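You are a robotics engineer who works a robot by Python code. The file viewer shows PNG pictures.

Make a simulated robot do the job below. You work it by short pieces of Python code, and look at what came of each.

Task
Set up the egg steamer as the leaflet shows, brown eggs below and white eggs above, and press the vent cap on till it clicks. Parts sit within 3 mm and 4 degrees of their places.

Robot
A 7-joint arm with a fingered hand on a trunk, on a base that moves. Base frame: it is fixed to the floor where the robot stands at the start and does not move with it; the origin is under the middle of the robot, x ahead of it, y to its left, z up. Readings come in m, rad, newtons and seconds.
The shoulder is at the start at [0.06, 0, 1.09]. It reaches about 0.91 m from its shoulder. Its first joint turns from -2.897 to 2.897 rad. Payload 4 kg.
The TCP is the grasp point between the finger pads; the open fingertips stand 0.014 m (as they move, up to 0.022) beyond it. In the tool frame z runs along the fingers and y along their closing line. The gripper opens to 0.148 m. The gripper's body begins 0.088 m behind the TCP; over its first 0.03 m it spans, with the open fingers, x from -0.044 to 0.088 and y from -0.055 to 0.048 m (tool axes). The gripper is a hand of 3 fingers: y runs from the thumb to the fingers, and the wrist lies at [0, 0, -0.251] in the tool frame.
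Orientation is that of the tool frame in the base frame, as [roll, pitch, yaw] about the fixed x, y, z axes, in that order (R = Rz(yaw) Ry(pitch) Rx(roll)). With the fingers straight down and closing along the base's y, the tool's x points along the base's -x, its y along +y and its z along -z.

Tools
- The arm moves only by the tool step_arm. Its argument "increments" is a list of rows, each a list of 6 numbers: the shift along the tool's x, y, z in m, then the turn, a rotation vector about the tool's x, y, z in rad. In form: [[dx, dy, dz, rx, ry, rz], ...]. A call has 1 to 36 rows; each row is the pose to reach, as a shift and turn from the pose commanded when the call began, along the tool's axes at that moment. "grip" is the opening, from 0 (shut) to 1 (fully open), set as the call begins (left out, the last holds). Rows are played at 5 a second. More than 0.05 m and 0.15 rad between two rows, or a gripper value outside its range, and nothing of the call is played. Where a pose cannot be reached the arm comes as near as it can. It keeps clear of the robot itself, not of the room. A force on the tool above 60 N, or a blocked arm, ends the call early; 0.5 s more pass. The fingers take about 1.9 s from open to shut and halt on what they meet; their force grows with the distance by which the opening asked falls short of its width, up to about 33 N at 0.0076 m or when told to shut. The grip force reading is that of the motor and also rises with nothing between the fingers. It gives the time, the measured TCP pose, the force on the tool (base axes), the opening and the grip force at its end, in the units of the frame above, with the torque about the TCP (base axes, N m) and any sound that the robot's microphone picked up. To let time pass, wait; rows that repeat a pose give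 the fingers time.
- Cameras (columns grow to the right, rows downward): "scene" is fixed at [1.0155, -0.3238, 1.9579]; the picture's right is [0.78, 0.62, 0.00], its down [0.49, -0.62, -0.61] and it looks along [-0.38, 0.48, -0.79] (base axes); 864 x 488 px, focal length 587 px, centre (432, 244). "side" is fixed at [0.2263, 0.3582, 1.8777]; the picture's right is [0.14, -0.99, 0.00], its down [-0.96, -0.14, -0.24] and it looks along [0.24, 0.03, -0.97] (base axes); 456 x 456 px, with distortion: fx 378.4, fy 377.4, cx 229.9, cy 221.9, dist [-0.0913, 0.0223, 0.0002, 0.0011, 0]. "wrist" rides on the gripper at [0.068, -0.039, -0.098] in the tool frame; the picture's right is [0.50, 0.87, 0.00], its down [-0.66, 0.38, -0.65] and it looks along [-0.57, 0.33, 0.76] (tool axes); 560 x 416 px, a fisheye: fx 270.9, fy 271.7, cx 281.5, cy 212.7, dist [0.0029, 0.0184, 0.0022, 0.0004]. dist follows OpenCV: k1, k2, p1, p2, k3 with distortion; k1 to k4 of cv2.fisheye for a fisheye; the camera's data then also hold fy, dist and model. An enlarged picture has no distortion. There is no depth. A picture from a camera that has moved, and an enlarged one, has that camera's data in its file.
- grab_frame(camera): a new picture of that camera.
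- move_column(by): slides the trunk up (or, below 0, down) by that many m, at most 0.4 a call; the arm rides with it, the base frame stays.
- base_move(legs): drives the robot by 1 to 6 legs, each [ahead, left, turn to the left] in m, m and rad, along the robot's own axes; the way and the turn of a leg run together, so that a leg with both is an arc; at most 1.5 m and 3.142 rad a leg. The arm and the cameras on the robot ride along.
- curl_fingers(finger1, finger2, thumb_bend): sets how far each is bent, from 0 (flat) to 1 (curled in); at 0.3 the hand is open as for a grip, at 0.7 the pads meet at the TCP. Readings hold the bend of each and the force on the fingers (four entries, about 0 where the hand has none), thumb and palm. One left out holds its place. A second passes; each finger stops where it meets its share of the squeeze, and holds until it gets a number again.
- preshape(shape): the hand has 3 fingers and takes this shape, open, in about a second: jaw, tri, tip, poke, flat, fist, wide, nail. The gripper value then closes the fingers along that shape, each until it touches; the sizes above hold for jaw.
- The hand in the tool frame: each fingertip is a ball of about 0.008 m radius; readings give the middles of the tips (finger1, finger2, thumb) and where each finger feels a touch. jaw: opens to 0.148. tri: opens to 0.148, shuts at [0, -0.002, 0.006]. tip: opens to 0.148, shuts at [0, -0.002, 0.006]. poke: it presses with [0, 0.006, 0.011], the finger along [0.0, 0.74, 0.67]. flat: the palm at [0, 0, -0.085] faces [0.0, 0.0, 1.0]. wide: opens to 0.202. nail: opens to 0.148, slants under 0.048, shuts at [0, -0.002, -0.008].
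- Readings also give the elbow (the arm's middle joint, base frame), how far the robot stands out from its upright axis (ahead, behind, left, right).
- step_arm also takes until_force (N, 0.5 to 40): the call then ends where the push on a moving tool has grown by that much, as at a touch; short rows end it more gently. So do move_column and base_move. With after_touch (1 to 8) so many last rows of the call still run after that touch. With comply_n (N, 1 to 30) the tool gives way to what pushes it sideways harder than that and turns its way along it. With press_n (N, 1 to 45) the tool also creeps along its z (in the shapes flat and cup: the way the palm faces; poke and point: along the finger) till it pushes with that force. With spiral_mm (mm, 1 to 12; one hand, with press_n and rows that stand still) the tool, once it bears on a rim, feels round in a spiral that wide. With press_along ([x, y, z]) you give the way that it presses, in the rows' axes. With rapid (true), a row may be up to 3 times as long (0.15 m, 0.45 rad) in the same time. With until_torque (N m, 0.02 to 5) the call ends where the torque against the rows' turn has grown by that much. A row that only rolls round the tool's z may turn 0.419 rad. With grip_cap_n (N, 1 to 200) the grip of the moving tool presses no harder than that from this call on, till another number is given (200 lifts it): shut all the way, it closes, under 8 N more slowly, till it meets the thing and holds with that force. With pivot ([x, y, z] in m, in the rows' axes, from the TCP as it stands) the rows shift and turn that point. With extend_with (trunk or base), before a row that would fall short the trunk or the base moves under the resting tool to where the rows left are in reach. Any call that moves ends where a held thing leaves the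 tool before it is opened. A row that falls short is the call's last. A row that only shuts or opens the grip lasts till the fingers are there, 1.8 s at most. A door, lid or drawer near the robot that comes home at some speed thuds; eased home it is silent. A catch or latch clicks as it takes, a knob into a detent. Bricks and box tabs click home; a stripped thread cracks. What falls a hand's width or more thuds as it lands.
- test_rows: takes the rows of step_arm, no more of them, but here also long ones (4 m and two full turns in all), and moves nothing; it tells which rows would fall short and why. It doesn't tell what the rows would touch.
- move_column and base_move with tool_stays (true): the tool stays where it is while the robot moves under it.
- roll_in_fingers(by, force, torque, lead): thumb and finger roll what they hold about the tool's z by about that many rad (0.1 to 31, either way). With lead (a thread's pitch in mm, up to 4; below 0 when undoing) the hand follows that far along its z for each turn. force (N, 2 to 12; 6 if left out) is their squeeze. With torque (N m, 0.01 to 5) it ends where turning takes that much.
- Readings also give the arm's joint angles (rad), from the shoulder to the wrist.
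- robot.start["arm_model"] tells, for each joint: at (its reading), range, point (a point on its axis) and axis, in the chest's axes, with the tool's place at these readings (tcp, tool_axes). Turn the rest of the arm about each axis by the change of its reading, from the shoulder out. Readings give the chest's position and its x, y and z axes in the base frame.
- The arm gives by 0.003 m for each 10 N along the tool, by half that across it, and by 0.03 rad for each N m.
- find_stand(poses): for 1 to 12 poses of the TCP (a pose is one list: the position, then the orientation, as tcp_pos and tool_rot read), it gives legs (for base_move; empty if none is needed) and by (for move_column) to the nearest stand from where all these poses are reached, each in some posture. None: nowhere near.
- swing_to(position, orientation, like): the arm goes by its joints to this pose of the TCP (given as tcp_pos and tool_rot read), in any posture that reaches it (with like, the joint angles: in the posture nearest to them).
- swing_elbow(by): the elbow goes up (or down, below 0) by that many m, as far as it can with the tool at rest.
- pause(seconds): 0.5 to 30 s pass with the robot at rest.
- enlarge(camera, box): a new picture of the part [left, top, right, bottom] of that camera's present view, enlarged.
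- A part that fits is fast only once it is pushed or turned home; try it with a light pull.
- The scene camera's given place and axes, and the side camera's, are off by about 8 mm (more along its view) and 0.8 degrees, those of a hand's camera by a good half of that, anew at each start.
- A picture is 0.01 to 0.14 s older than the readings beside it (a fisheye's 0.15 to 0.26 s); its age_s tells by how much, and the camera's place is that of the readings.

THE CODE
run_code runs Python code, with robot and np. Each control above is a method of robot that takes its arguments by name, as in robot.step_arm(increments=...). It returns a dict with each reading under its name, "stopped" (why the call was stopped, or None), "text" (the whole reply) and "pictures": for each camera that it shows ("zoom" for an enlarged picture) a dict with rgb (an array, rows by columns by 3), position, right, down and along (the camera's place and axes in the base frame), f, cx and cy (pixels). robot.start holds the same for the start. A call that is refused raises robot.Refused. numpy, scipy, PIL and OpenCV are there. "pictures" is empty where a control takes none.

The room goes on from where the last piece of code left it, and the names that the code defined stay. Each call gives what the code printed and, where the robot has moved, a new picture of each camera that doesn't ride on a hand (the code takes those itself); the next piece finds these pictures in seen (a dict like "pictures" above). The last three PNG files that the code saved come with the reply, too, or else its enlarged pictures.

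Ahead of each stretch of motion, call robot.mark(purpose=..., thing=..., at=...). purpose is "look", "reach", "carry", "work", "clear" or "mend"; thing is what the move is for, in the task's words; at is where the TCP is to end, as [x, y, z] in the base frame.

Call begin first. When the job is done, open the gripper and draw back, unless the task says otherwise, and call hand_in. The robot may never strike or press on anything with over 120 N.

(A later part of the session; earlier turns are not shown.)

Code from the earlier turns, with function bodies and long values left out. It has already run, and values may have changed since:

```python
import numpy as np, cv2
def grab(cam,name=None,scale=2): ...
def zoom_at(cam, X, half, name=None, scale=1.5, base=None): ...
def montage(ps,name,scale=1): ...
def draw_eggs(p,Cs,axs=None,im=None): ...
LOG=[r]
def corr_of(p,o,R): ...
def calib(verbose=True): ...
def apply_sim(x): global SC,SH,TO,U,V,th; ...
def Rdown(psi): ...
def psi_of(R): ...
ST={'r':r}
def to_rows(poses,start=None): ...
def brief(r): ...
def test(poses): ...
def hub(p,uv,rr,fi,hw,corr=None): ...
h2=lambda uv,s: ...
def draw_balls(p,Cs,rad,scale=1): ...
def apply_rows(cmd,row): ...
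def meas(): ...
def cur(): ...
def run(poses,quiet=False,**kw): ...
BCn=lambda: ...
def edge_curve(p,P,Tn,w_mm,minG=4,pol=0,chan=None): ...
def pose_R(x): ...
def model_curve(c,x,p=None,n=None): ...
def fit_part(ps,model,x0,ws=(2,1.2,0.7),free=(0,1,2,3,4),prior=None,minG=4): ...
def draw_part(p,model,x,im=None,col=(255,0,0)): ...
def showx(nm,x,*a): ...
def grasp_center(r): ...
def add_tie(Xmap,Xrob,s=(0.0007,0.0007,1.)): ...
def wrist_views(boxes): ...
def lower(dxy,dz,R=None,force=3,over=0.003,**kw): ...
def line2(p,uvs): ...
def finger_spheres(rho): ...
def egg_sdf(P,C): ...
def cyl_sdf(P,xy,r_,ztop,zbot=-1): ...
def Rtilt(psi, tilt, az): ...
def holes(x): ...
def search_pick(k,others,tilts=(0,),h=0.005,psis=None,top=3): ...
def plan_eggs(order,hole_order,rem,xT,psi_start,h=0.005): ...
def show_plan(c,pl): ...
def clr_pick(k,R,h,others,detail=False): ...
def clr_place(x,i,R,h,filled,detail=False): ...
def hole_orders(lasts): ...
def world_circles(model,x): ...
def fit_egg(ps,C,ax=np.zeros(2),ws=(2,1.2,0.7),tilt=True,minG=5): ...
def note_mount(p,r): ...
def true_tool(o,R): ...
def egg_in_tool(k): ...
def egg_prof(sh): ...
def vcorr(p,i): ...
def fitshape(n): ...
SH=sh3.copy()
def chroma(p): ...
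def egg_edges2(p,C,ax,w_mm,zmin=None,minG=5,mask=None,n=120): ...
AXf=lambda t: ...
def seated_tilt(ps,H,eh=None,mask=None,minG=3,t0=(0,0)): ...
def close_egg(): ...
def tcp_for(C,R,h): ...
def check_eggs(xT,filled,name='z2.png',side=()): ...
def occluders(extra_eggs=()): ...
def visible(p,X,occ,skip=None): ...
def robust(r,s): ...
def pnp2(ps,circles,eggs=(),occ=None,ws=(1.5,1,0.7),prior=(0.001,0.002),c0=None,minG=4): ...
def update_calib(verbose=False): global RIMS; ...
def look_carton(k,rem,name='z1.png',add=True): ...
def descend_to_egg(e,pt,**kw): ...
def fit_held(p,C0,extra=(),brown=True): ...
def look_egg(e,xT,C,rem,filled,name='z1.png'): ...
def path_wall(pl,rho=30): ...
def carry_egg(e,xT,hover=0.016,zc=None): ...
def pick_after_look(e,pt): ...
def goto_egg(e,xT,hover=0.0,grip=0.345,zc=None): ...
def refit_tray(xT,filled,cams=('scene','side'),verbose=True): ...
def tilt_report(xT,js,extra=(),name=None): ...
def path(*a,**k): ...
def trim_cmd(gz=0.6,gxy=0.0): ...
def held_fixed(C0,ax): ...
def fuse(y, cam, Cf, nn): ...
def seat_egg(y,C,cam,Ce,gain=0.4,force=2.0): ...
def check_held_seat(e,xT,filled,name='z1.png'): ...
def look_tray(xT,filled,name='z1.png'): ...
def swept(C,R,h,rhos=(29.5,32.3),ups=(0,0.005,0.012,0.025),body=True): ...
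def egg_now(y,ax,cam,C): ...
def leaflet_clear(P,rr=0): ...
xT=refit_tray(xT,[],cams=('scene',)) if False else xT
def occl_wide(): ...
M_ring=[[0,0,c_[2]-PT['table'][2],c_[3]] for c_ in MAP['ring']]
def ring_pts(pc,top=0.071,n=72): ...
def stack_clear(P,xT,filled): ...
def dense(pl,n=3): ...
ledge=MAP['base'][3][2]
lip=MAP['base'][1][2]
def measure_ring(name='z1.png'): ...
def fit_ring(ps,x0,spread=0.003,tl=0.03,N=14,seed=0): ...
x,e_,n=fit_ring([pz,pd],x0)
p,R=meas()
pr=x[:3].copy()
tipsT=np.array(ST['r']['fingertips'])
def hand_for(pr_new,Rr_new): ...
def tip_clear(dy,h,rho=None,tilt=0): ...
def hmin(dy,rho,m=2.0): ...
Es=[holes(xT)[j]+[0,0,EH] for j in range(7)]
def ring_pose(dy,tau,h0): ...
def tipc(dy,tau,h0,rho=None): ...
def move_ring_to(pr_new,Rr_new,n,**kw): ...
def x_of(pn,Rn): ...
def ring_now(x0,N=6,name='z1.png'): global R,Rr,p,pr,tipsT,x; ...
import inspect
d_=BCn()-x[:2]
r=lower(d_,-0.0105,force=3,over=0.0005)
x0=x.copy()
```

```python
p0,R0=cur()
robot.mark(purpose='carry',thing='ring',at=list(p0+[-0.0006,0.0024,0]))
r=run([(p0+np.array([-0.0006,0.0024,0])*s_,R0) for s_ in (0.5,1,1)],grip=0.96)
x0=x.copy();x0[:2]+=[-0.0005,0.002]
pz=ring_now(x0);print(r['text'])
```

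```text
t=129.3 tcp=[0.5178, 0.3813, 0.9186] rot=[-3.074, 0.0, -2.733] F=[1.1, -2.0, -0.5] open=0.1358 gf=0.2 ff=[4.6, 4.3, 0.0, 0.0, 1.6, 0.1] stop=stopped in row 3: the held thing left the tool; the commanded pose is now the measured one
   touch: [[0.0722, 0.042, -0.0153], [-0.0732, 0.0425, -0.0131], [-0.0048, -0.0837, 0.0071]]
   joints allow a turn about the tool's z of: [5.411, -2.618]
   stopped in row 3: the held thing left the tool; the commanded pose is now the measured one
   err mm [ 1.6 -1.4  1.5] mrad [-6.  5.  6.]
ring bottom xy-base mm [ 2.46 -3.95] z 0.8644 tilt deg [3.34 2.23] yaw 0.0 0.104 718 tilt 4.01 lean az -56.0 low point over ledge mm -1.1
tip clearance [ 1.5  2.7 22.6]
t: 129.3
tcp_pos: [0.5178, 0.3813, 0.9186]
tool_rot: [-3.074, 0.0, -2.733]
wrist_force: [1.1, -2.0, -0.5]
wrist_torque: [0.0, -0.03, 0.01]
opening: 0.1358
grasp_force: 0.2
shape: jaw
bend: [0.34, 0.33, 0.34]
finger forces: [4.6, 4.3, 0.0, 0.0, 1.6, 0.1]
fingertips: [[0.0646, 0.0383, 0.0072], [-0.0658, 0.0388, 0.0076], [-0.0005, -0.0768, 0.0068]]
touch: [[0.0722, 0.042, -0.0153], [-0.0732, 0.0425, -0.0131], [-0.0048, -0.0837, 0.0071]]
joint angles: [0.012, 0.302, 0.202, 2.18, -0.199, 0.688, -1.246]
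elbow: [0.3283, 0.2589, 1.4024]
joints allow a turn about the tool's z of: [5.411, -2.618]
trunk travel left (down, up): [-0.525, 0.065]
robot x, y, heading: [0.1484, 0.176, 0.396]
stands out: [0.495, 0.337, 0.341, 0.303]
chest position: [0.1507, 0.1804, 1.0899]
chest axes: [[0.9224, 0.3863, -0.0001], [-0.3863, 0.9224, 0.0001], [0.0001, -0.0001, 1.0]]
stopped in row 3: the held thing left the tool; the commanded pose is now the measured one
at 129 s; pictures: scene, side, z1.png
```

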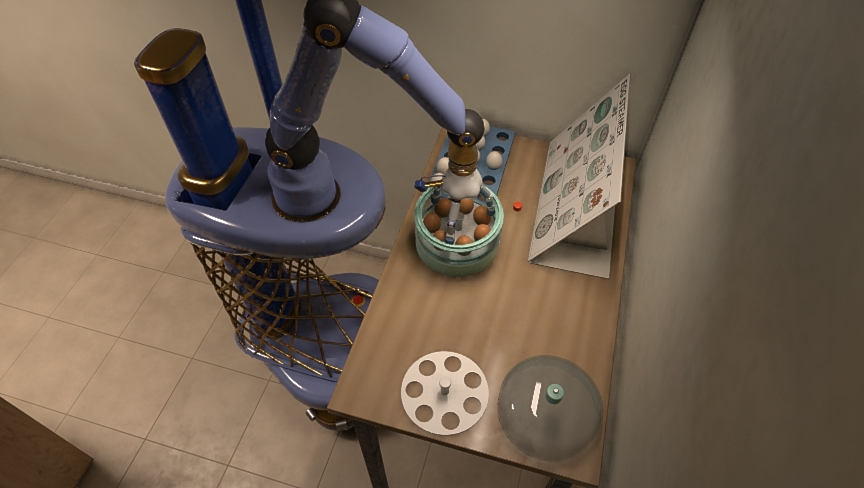

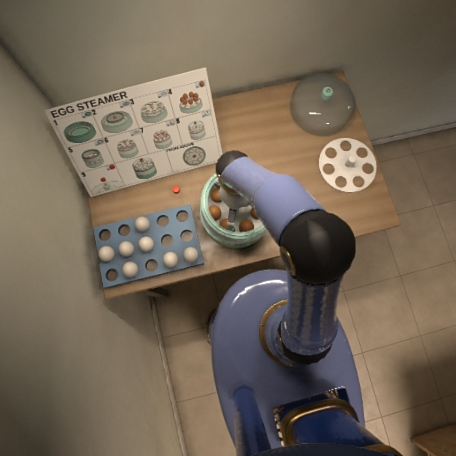

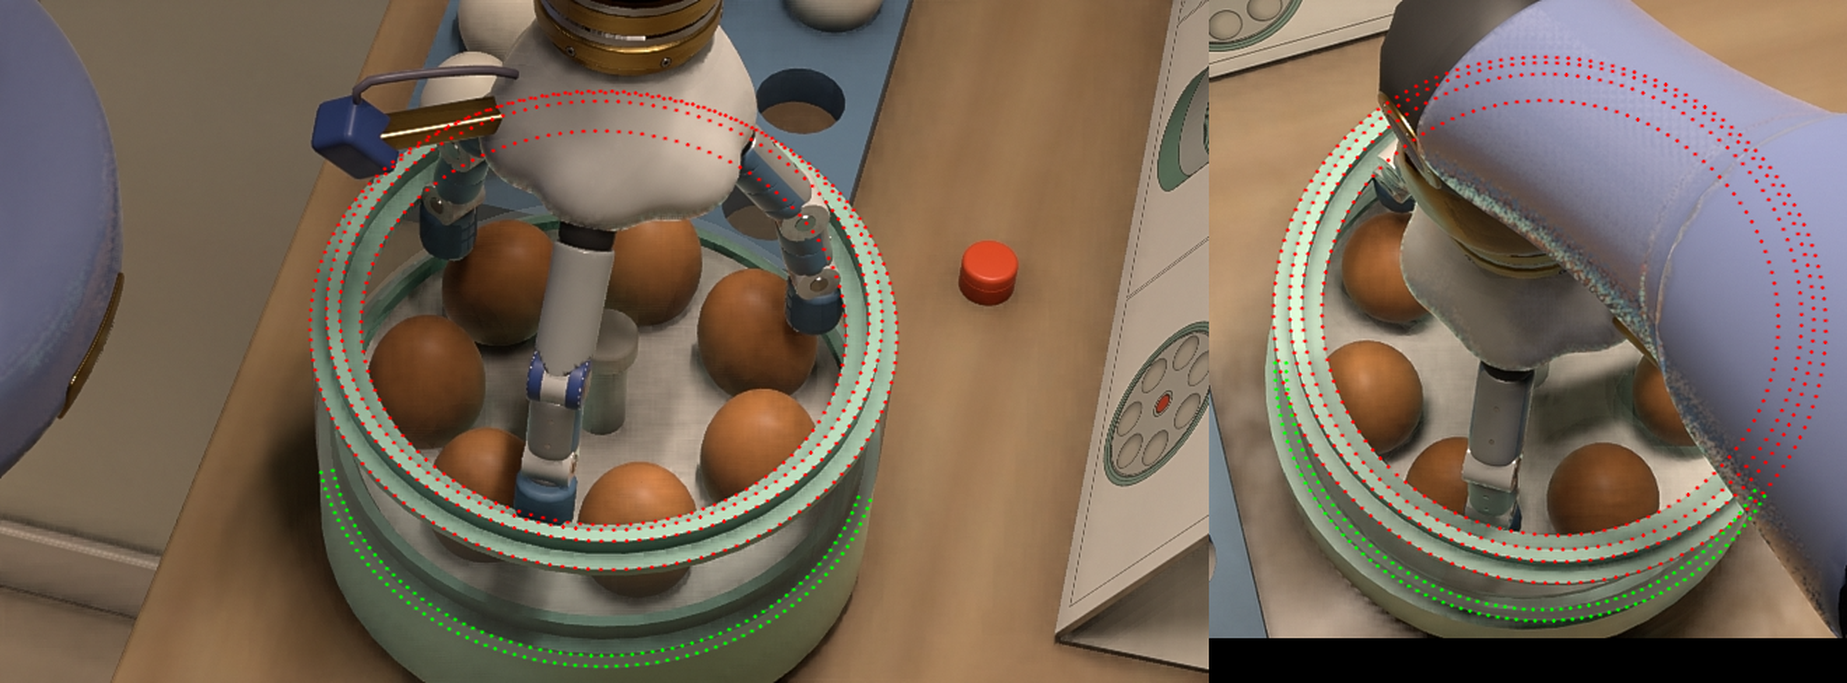

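```python
P=tipsT@R.T+p
print(P.round(4),np.array(Es).round(4))
for i in range(3):
    print(i,[round(float(egg_sdf(P[i:i+1],C_)[0]*1000-8),1) for C_ in Es])
a=zoom_at('scene',P[0],0.045);b=zoom_at('scene',P[1],0.045)
pw=grab('wrist','w.png',2)
montage([a['rgb'],b['rgb']],'z1.png',1.2)
```

```text
[[0.4435 0.3903 0.9088]
 [0.563  0.4425 0.9084]
 [0.5489 0.3108 0.917 ]] [[0.5758 0.4    0.8782]
 [0.5435 0.4441 0.8781]
 [0.4889 0.4464 0.8782]
 [0.4531 0.405  0.8784]
 [0.463  0.3512 0.8785]
 [0.5113 0.3255 0.8784]
 [0.5615 0.3472 0.8783]]
0 [106.8, 88.2, 48.5, 1.5, 22.3, 68.9, 99.8]
1 [22.9, 2.7, 50.3, 90.6, 109.3, 102.0, 70.4]
2 [71.1, 109.5, 123.8, 110.4, 72.6, 24.0, 22.6]
at 129 s; pictures: w.png
```

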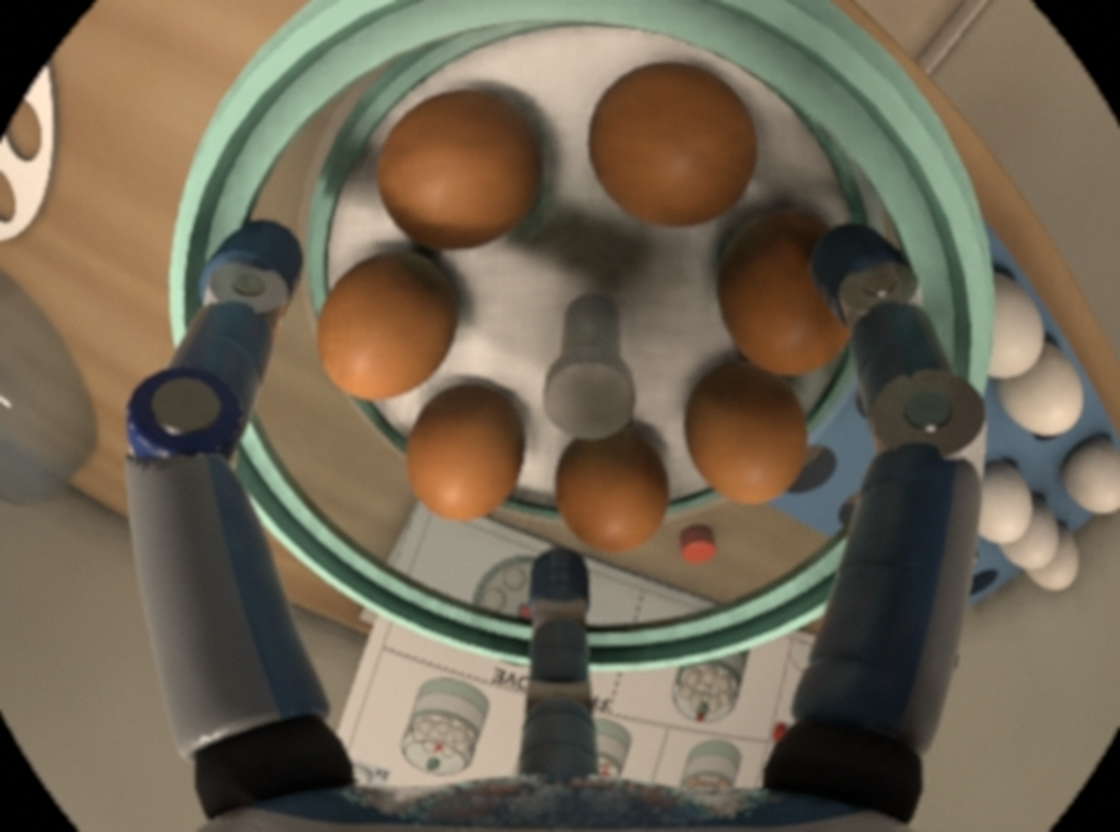

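```python
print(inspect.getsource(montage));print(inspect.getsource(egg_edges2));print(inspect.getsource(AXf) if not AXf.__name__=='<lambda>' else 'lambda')
res={}
ims=[]
for j in range(7):
    H=holes(xT)[j]
    print(j,H.round(4),np.array(Es)[j].round(4))
for j in (3,1):
    H=holes(xT)[j];a=zoom_at('scene',H+[0,0,0.02],0.04)
    o=seated_tilt([a],H);print(j,*o[:4]);res[j]=o
    ims.append(draw_eggs(a,[o[4]],[o[5]]))
montage(ims,'z2.png',1.0)
```

```text
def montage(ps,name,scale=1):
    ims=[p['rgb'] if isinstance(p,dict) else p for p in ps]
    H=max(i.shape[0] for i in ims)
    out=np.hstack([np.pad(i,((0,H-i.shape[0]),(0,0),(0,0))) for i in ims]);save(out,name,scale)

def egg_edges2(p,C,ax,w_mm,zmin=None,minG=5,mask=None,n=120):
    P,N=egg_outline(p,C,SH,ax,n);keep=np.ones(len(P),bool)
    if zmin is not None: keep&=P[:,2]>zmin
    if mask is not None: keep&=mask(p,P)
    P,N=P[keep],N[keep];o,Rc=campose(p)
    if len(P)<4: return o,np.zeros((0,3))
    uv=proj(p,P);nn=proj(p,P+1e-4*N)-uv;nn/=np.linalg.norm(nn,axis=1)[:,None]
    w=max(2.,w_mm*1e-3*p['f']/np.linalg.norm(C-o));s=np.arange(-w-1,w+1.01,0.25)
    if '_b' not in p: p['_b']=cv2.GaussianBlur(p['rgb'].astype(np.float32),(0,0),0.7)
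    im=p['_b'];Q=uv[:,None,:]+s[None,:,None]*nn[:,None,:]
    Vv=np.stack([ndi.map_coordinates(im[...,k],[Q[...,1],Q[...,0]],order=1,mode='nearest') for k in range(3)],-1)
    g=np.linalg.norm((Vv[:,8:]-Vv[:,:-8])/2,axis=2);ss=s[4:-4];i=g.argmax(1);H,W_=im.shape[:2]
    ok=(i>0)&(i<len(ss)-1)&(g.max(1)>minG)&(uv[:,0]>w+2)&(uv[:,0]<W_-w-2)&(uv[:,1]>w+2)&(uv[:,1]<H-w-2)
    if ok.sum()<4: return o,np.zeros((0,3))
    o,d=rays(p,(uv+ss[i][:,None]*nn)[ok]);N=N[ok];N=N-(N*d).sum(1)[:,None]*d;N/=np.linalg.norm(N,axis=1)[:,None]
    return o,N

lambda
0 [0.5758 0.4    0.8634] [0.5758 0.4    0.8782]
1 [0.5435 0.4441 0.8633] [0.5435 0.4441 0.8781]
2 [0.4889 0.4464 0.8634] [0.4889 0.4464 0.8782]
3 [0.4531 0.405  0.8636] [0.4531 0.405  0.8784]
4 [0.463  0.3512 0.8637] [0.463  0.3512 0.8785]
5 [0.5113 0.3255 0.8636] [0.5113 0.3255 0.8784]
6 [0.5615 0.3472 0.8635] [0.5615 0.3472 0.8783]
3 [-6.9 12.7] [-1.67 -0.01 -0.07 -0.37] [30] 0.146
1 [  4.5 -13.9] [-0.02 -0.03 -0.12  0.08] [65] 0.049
at 129 s; pictures: z2.png
```

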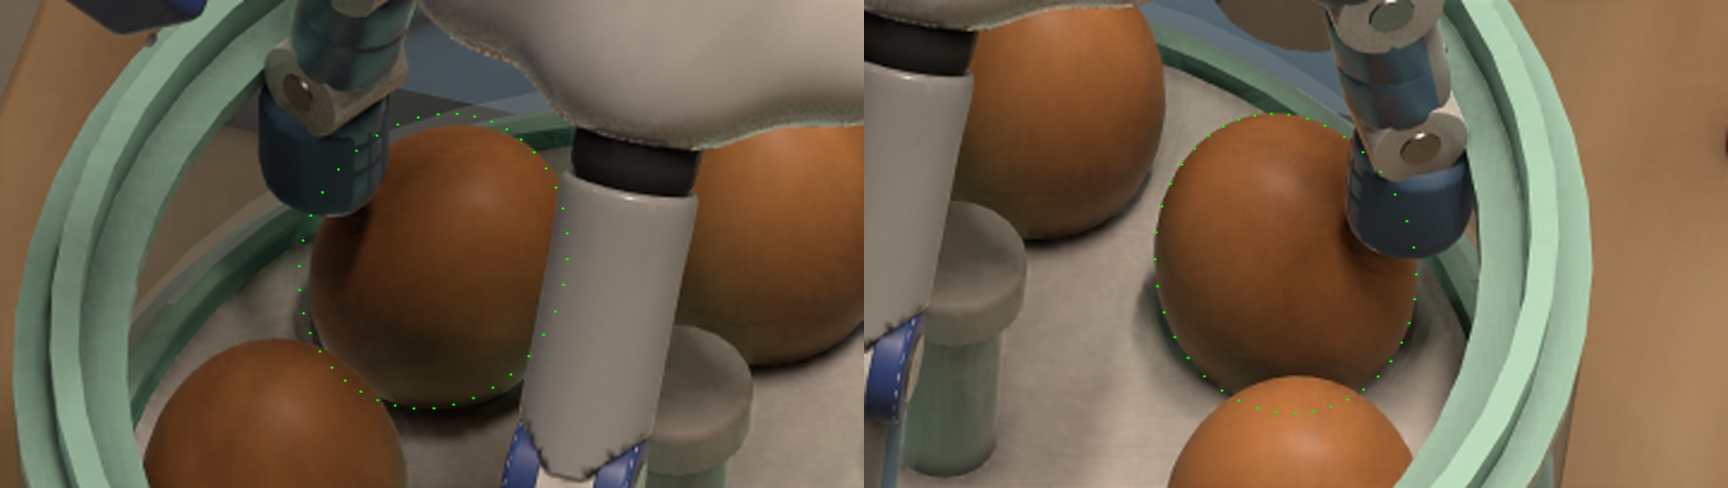

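```python
p0,R0=cur();d_=BCn()-x[:2];d_=d_*1.1
robot.mark(purpose='mend',thing='ring',at=list(p0+np.r_[d_,0.003]))
r=run([(p0+np.r_[d_*a_,b_],R0) for a_,b_ in ((0.1,0.0015),(0.4,0.003),(0.75,0.003),(1,0.003))],until_force=6)
x0=x.copy();x0[:2]+=d_*0.8;x0[2]+=0.002
pz=ring_now(x0);print(r['text'])
```

```text
t=130.6 tcp=[0.5148, 0.3854, 0.9218] rot=[-3.075, -0.001, -2.734] F=[0.7, -0.1, -1.6] open=0.1399 gf=0.0 ff=[9.8, 7.3, 0.0, 0.0, 6.4, 0.0] stop=None
   touch: [[0.0729, 0.0407, -0.0151], [-0.072, 0.0418, -0.0098], [-0.0047, -0.083, 0.0046]]
   joints allow a turn about the tool's z of: [5.411, -2.618]
   err mm [-0.3 -0.2  0.2] mrad [ 1.  1. -1.]
ring bottom xy-base mm [-1.98 -0.62] z 0.8664 tilt deg [2.72 2.93] yaw 0.0 0.102 697 tilt 3.99 lean az -43.0 low point over ledge mm 0.9
tip clearance [ 4.4  3.3 22.3]
t: 130.6
tcp_pos: [0.5148, 0.3854, 0.9218]
tool_rot: [-3.075, -0.001, -2.734]
wrist_force: [0.7, -0.1, -1.6]
wrist_torque: [0.0, 0.0, -0.02]
opening: 0.1399
grasp_force: 0.0
shape: jaw
bend: [0.33, 0.33, 0.33]
finger forces: [9.8, 7.3, 0.0, 0.0, 6.4, 0.0]
fingertips: [[0.0664, 0.039, 0.007], [-0.0658, 0.0388, 0.0076], [0.0, -0.0763, 0.0064]]
touch: [[0.0729, 0.0407, -0.0151], [-0.072, 0.0418, -0.0098], [-0.0047, -0.083, 0.0046]]
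joint angles: [0.002, 0.295, 0.206, 2.178, -0.197, 0.698, -1.234]
elbow: [0.3265, 0.2617, 1.4025]
joints allow a turn about the tool's z of: [5.411, -2.618]
trunk travel left (down, up): [-0.525, 0.065]
robot x, y, heading: [0.1484, 0.1761, 0.396]
stands out: [0.494, 0.336, 0.342, 0.303]
chest position: [0.1506, 0.1806, 1.0899]
chest axes: [[0.9223, 0.3865, -0.0001], [-0.3865, 0.9223, -0.0001], [0.0001, 0.0001, 1.0]]
at 131 s; pictures: scene, side, z1.png
```

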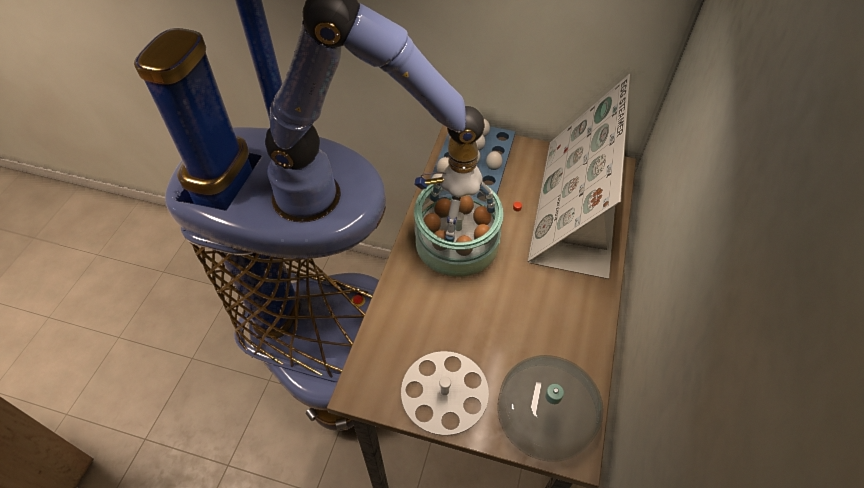

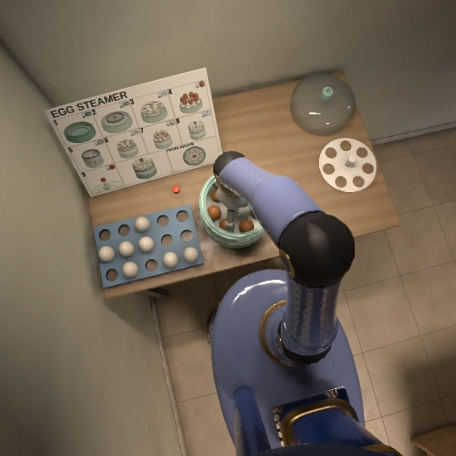

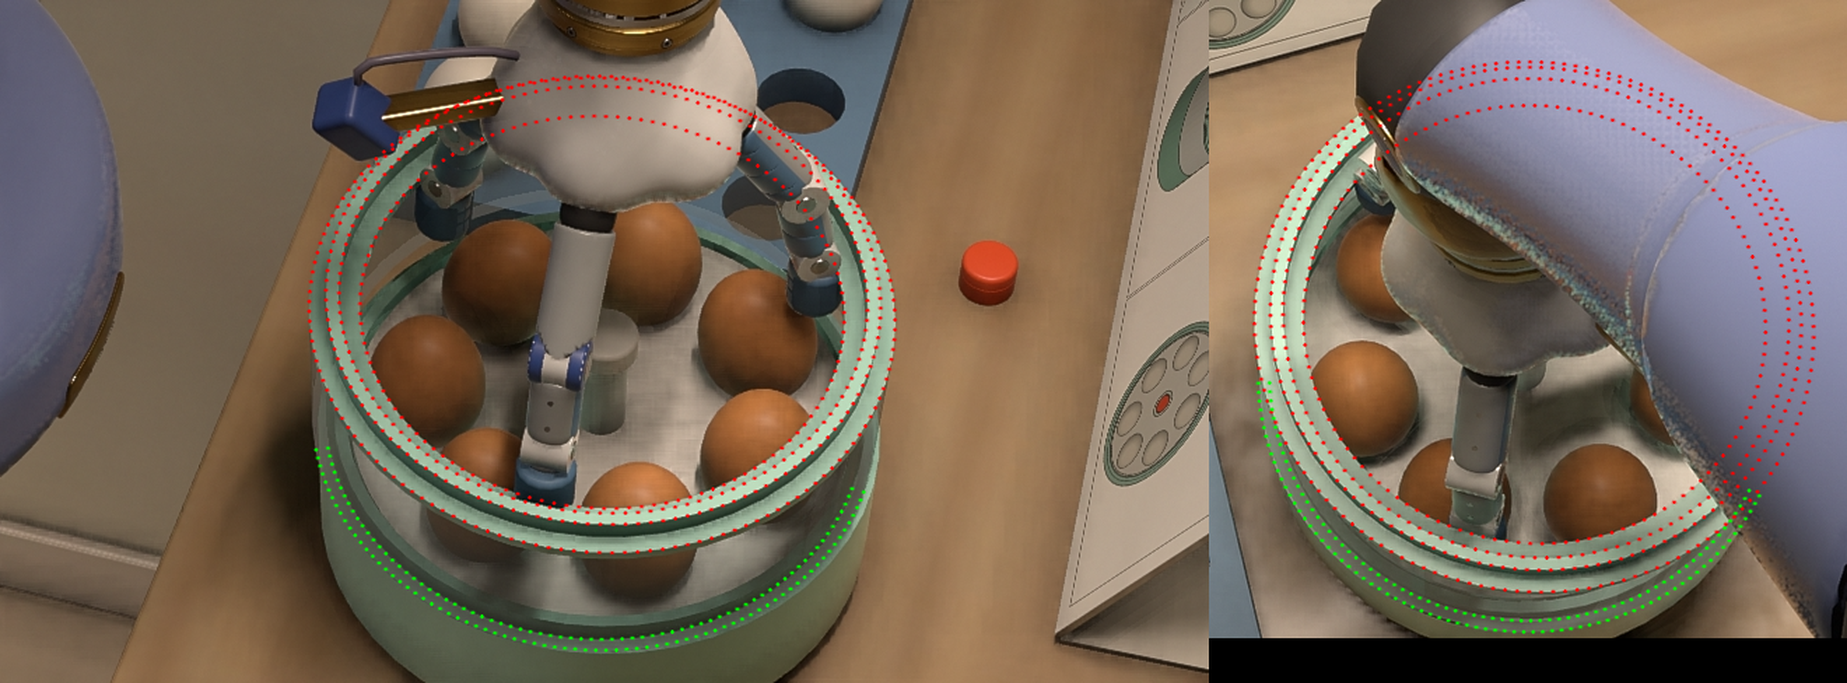

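```python
p0,R0=cur();d_=np.array([0.0015,0.0013])
robot.mark(purpose='mend',thing='ring',at=list(p0+np.r_[d_,0]))
r=run([(p0+np.r_[d_*a_,0],R0) for a_ in (0.6,1)])
r=robot.curl_fingers(thumb_bend=0.385);ST['r']=r;LOG.append(r);print(r['text'])
x0=np.r_[BCn(),ledge,0,0,0]
pz=ring_now(x0)
```

```text
t=131.5 tcp=[0.5143, 0.3866, 0.9208] rot=[-3.072, 0.0, -2.735] F=[-0.8, 0.6, -0.2] open=0.1405 gf=0.0 ff=[13.1, 9.3, 0.1, 0.0, 8.6, 0.0] stop=None
   touch: [[0.0722, 0.0414, -0.015], [-0.0711, 0.042, -0.0076], [-0.0036, -0.0838, 0.0047]]
   joints allow a turn about the tool's z of: [5.411, -2.618]
   err mm [-2.3 -0.3 -0.8] mrad [-2. -1. -2.]
t: 132.4
tcp_pos: [0.5157, 0.3872, 0.92]
tool_rot: [-3.072, -0.005, -2.734]
wrist_force: [-0.2, -0.2, -0.2]
mean force: [-0.36, -0.41, -0.32]
wrist_torque: [0.01, -0.03, 0.07]
opening: 0.1174
grasp_force: 8.6
shape: fingers
bend: [0.32, 0.32, 0.34]
finger forces: [7.0, 6.7, 0.0, 0.1, 3.2, 0.0]
fingertips: [[0.0677, 0.0395, 0.0063], [-0.0669, 0.0387, 0.006], [0.0003, -0.0746, 0.0047]]
touch: [[0.0733, 0.0424, -0.0092], [-0.0737, 0.0417, -0.0095], [-0.0044, -0.0818, 0.0056]]
joint angles: [0.002, 0.302, 0.206, 2.171, -0.199, 0.698, -1.232]
elbow: [0.3261, 0.2643, 1.3989]
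trunk travel left (down, up): [-0.525, 0.065]
robot x, y, heading: [0.1484, 0.176, 0.396]
stands out: [0.497, 0.337, 0.341, 0.303]
chest position: [0.1506, 0.1805, 1.0899]
chest axes: [[0.9223, 0.3865, -0.0001], [-0.3865, 0.9223, 0.0], [0.0001, 0.0001, 1.0]]
ring bottom xy-base mm [0.87 1.97] z 0.8641 tilt deg [2.18 1.2 ] yaw 0.0 0.095 719 tilt 2.49 lean az -61.0 low point over ledge mm 1.2
tip clearance [ 3.3  4.2 20.7]
at 132 s; pictures: scene, side, z1.png
```

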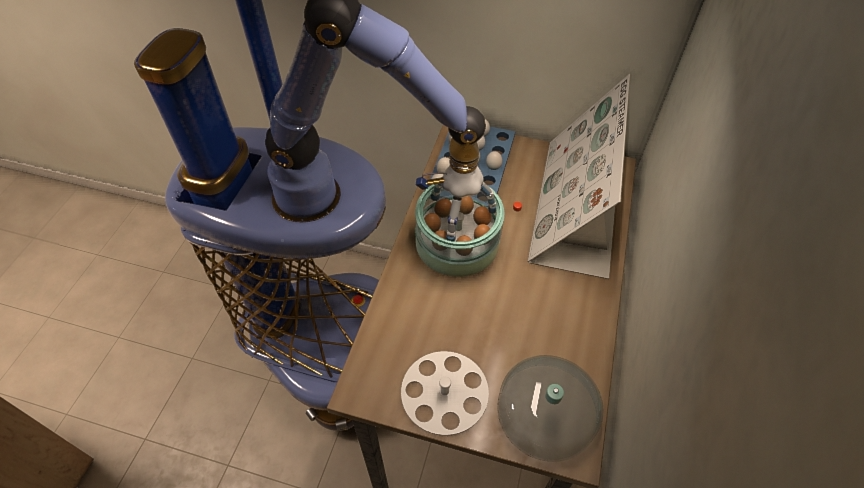

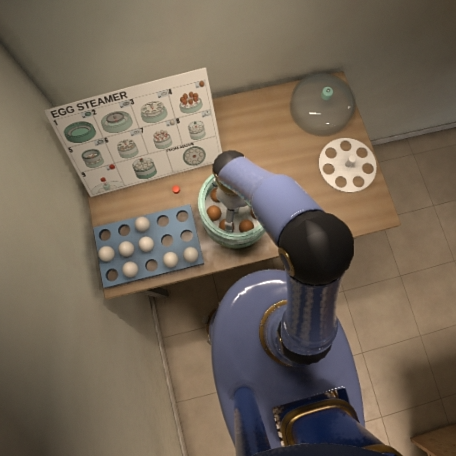

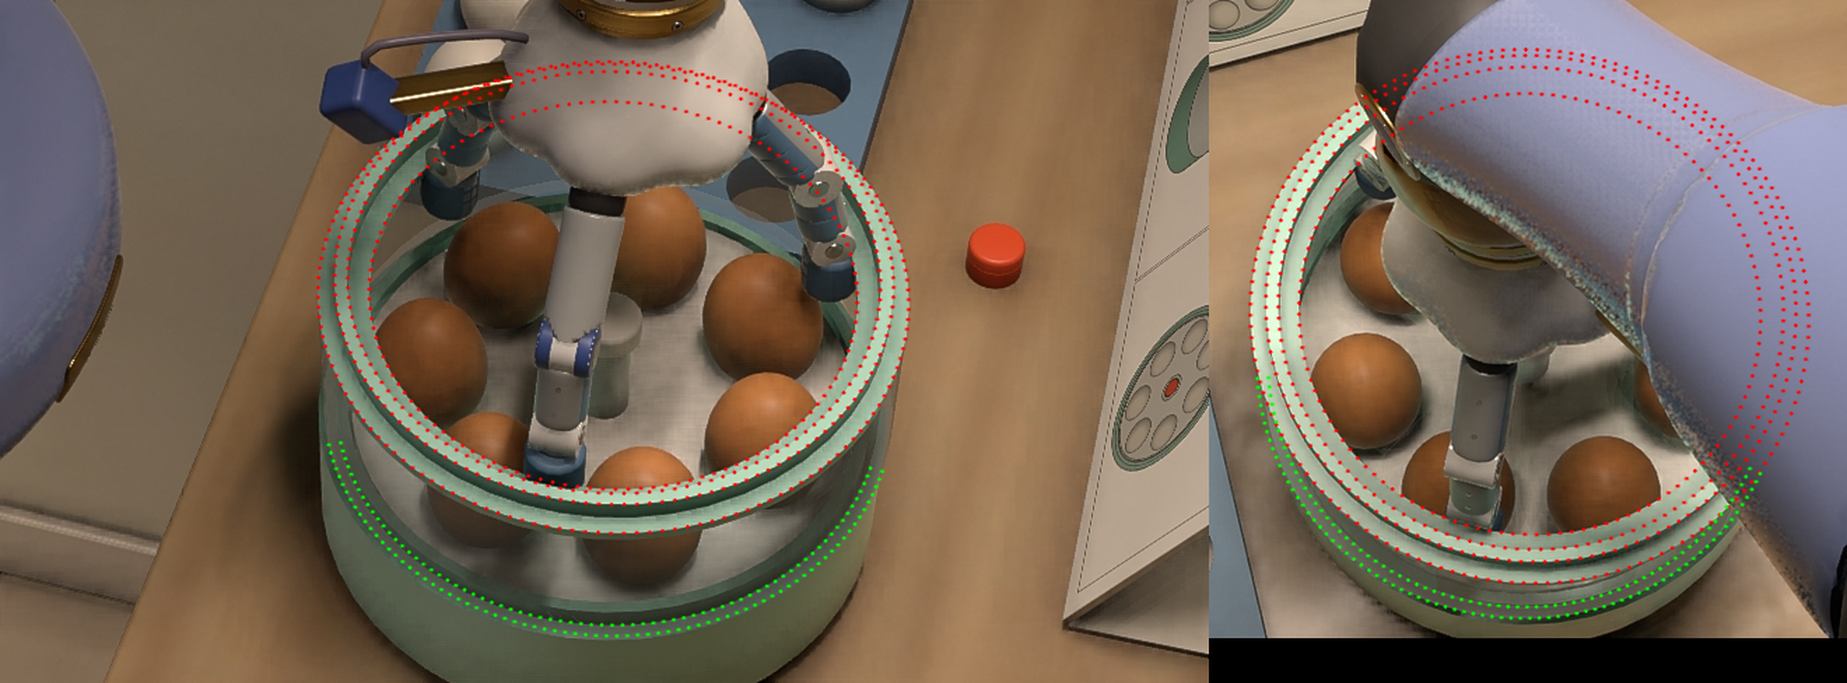

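```python
r=robot.curl_fingers(thumb_bend=0.41);ST['r']=r;LOG.append(r);print(r['text'])
x0=np.r_[BCn(),ledge,0,0,0]
pz=ring_now(x0)
```

```text
t: 133.3
tcp_pos: [0.5159, 0.3859, 0.9196]
tool_rot: [-3.072, -0.004, -2.729]
wrist_force: [0.6, -3.5, -0.3]
mean force: [0.12, -2.35, 0.16]
wrist_torque: [-0.13, -0.05, 0.11]
opening: 0.1134
grasp_force: 5.6
shape: fingers
bend: [0.31, 0.31, 0.35]
finger forces: [5.0, 5.8, 0.1, 0.0, 0.0, 0.0]
fingertips: [[0.0691, 0.0407, 0.0056], [-0.0693, 0.0405, 0.0041], [-0.0002, -0.0681, 0.0073]]
touch: [[0.0756, 0.0435, -0.0027], [-0.0745, 0.044, -0.002], -]
joint angles: [0.002, 0.302, 0.206, 2.173, -0.201, 0.698, -1.234]
elbow: [0.3261, 0.2643, 1.3989]
trunk travel left (down, up): [-0.525, 0.065]
robot x, y, heading: [0.1484, 0.176, 0.396]
stands out: [0.498, 0.337, 0.341, 0.303]
chest position: [0.1506, 0.1803, 1.0899]
chest axes: [[0.9223, 0.3864, 0.0], [-0.3864, 0.9223, 0.0002], [0.0001, -0.0002, 1.0]]
ring bottom xy-base mm [-0.31  2.42] z 0.8603 tilt deg [-0.42  0.29] yaw 0.0 0.113 698 tilt 0.51 lean az 56.0 low point over ledge mm 0.9
tip clearance [ 4.7  6.5 16. ]
at 133 s; pictures: scene, side, z1.png
```

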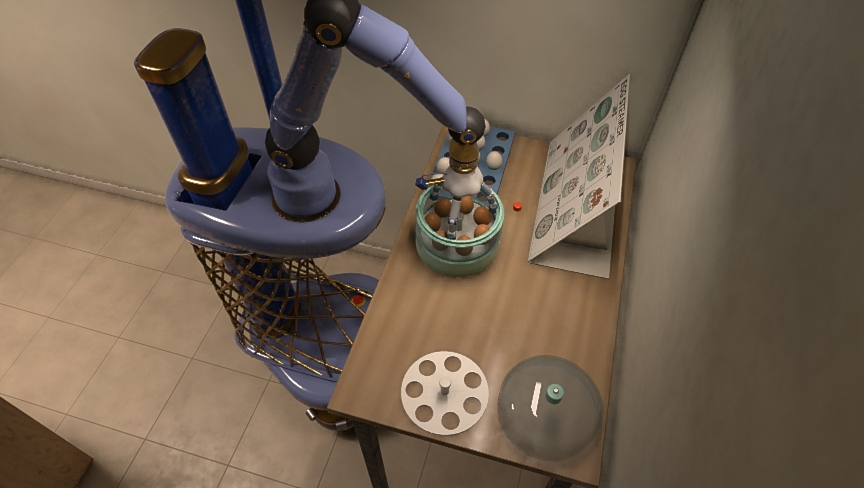

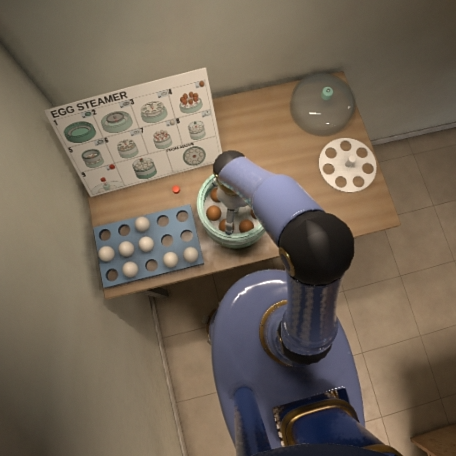

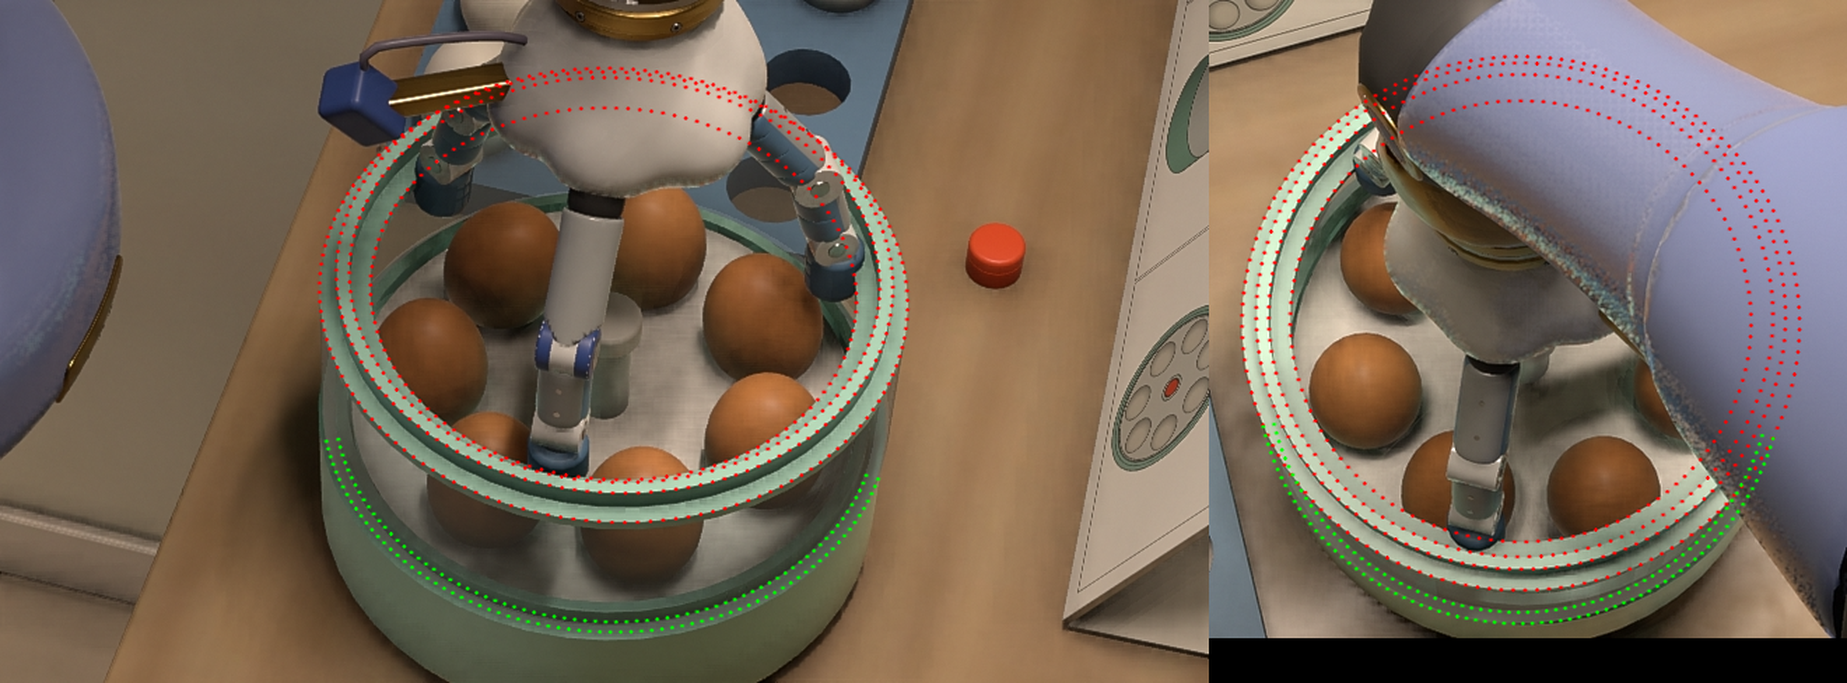

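```python
P=tipsT@R.T+p
q=P[:,:2]-x[:2];print('tip r from ring',np.hypot(*q.T).round(4),'az',np.degrees(np.arctan2(q[:,1],q[:,0])).round(0),'z',P[:,2].round(4))
print('cmd',cur()[0],'meas',p)
for j in range(7):
    q=holes(xT)[j][:2]-BCn();print(j,np.degrees(np.arctan2(q[1],q[0])).round(1),np.hypot(*q).round(4))
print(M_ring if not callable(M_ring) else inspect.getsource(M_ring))
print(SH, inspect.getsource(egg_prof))
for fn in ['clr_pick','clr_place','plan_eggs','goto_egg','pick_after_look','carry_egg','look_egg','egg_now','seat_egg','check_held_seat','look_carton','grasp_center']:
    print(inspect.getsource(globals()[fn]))
```

```text
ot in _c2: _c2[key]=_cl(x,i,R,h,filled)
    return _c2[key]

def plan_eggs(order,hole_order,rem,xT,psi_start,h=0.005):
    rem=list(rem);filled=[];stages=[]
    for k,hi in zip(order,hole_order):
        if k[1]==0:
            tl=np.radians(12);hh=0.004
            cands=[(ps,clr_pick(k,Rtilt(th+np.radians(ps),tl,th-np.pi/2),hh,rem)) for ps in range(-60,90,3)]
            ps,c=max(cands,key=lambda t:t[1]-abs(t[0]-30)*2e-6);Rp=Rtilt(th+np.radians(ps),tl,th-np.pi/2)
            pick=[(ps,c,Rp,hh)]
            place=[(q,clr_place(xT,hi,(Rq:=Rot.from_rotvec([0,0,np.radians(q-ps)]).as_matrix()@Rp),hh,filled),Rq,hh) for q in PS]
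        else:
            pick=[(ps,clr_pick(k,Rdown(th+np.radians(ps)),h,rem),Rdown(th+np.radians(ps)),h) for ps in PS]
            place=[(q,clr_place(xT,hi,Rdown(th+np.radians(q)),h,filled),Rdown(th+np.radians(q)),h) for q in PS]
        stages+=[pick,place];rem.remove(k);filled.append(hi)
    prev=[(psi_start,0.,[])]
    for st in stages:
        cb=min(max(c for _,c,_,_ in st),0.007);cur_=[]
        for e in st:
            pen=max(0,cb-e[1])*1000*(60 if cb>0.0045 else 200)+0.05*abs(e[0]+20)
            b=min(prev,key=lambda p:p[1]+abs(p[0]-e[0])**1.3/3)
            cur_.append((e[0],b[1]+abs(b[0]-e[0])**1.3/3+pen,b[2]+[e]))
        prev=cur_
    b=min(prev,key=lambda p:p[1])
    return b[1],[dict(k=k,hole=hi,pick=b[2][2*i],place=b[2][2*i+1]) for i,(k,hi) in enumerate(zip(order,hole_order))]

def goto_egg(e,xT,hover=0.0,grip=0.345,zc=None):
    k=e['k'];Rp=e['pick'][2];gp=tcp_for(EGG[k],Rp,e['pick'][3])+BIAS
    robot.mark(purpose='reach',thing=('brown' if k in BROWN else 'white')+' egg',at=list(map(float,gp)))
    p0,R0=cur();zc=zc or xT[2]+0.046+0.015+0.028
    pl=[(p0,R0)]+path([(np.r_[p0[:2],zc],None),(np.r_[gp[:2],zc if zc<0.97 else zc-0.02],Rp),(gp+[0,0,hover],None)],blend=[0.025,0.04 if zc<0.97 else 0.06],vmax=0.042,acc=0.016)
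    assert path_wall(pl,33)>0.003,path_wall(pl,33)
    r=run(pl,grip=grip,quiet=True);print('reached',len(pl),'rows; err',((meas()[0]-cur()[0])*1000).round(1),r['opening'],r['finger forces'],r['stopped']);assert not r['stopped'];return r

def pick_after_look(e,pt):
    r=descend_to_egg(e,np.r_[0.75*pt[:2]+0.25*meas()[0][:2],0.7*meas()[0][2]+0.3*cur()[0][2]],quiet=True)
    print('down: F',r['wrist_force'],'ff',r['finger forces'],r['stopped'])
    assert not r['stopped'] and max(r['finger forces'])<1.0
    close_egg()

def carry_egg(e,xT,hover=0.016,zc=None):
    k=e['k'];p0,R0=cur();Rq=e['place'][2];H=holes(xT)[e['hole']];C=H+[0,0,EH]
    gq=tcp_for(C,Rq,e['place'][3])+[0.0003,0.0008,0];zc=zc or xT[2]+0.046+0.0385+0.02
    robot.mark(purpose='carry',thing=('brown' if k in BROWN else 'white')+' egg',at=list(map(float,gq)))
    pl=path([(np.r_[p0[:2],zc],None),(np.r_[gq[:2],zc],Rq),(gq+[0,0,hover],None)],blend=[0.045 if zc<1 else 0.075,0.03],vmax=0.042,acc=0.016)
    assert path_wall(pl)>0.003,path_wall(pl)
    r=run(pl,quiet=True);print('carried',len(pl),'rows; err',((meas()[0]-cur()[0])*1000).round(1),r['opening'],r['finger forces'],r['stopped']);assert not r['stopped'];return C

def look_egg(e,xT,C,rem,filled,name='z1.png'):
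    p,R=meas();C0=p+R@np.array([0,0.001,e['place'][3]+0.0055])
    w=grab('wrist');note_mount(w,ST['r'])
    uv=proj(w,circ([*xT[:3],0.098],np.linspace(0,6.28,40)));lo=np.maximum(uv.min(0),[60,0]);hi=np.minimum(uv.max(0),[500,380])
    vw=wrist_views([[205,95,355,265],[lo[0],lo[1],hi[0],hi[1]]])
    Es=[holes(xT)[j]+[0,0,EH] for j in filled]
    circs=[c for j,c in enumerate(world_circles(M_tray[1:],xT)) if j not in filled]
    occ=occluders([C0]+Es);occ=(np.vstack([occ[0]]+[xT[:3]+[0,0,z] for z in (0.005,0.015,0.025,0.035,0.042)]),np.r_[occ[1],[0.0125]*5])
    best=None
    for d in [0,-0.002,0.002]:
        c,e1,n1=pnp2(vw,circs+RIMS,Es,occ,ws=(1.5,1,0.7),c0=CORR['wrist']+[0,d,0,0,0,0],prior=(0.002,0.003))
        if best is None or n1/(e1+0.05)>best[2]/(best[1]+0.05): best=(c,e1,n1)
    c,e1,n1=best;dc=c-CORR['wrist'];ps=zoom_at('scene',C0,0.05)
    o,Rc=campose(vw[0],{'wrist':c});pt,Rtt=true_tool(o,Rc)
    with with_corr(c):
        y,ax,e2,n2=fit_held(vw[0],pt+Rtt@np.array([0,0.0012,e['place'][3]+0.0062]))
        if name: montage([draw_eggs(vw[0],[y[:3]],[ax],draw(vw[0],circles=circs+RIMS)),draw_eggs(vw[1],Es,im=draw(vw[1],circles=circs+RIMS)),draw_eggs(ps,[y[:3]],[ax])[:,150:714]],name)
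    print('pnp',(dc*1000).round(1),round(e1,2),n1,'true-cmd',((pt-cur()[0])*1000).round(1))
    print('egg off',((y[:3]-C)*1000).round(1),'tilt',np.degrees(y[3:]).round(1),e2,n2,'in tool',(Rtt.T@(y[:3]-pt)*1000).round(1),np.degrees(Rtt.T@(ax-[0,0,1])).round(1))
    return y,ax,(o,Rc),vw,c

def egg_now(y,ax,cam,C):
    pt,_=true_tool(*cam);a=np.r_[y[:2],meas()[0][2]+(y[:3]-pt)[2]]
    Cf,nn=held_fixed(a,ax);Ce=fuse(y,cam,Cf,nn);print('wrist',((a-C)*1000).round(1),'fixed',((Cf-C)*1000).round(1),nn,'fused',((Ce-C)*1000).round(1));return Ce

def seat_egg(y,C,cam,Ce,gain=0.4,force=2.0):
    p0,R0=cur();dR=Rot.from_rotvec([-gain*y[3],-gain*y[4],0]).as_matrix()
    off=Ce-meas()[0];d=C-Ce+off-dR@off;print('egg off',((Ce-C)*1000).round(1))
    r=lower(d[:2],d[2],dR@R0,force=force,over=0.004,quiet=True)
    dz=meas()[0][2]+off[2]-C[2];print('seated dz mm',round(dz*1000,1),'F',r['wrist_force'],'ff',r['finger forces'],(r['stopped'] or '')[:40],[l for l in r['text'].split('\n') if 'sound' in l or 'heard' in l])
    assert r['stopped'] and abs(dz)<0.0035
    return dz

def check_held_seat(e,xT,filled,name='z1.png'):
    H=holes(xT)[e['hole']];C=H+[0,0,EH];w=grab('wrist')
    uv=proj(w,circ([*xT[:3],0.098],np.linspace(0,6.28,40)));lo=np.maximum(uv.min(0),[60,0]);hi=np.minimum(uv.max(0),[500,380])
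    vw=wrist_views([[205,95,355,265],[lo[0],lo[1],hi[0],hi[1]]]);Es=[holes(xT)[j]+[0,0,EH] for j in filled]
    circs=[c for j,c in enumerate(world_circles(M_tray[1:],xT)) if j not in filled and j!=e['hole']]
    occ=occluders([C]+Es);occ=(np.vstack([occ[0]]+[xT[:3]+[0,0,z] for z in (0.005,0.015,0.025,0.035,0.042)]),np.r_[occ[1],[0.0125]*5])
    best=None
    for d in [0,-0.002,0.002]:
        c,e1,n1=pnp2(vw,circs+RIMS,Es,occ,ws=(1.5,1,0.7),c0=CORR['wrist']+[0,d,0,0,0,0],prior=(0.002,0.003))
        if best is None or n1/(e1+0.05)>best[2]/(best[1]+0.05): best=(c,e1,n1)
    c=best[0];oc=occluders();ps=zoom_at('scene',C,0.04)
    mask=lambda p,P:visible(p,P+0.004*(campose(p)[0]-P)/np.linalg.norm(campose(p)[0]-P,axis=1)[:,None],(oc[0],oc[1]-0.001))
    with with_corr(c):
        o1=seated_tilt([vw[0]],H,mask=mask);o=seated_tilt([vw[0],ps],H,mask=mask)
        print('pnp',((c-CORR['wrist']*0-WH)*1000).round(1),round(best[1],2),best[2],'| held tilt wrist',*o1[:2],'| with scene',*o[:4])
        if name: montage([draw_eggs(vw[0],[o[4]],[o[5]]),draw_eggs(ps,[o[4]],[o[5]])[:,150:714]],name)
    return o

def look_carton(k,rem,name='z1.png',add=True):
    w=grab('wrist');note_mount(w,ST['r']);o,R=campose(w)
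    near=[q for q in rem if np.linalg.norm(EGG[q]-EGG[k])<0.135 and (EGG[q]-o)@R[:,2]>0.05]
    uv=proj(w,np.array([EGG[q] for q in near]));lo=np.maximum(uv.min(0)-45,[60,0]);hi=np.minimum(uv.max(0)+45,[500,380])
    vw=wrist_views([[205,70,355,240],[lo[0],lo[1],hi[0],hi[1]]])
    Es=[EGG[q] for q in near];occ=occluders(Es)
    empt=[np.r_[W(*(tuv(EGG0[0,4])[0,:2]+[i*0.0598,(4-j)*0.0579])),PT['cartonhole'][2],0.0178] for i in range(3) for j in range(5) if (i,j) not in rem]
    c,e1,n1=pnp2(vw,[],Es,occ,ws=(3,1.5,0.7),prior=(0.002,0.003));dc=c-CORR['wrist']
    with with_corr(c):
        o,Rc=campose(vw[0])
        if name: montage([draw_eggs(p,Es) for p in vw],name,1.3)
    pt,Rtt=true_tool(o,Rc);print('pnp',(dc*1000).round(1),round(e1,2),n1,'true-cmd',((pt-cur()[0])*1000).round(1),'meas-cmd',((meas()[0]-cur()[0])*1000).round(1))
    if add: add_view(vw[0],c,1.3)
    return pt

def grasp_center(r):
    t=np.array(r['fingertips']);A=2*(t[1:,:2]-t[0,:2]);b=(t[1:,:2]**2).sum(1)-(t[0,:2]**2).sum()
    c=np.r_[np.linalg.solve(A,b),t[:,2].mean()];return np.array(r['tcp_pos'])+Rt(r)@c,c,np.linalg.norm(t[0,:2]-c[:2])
at 133 s; pictures: none, as the robot has not moved
```

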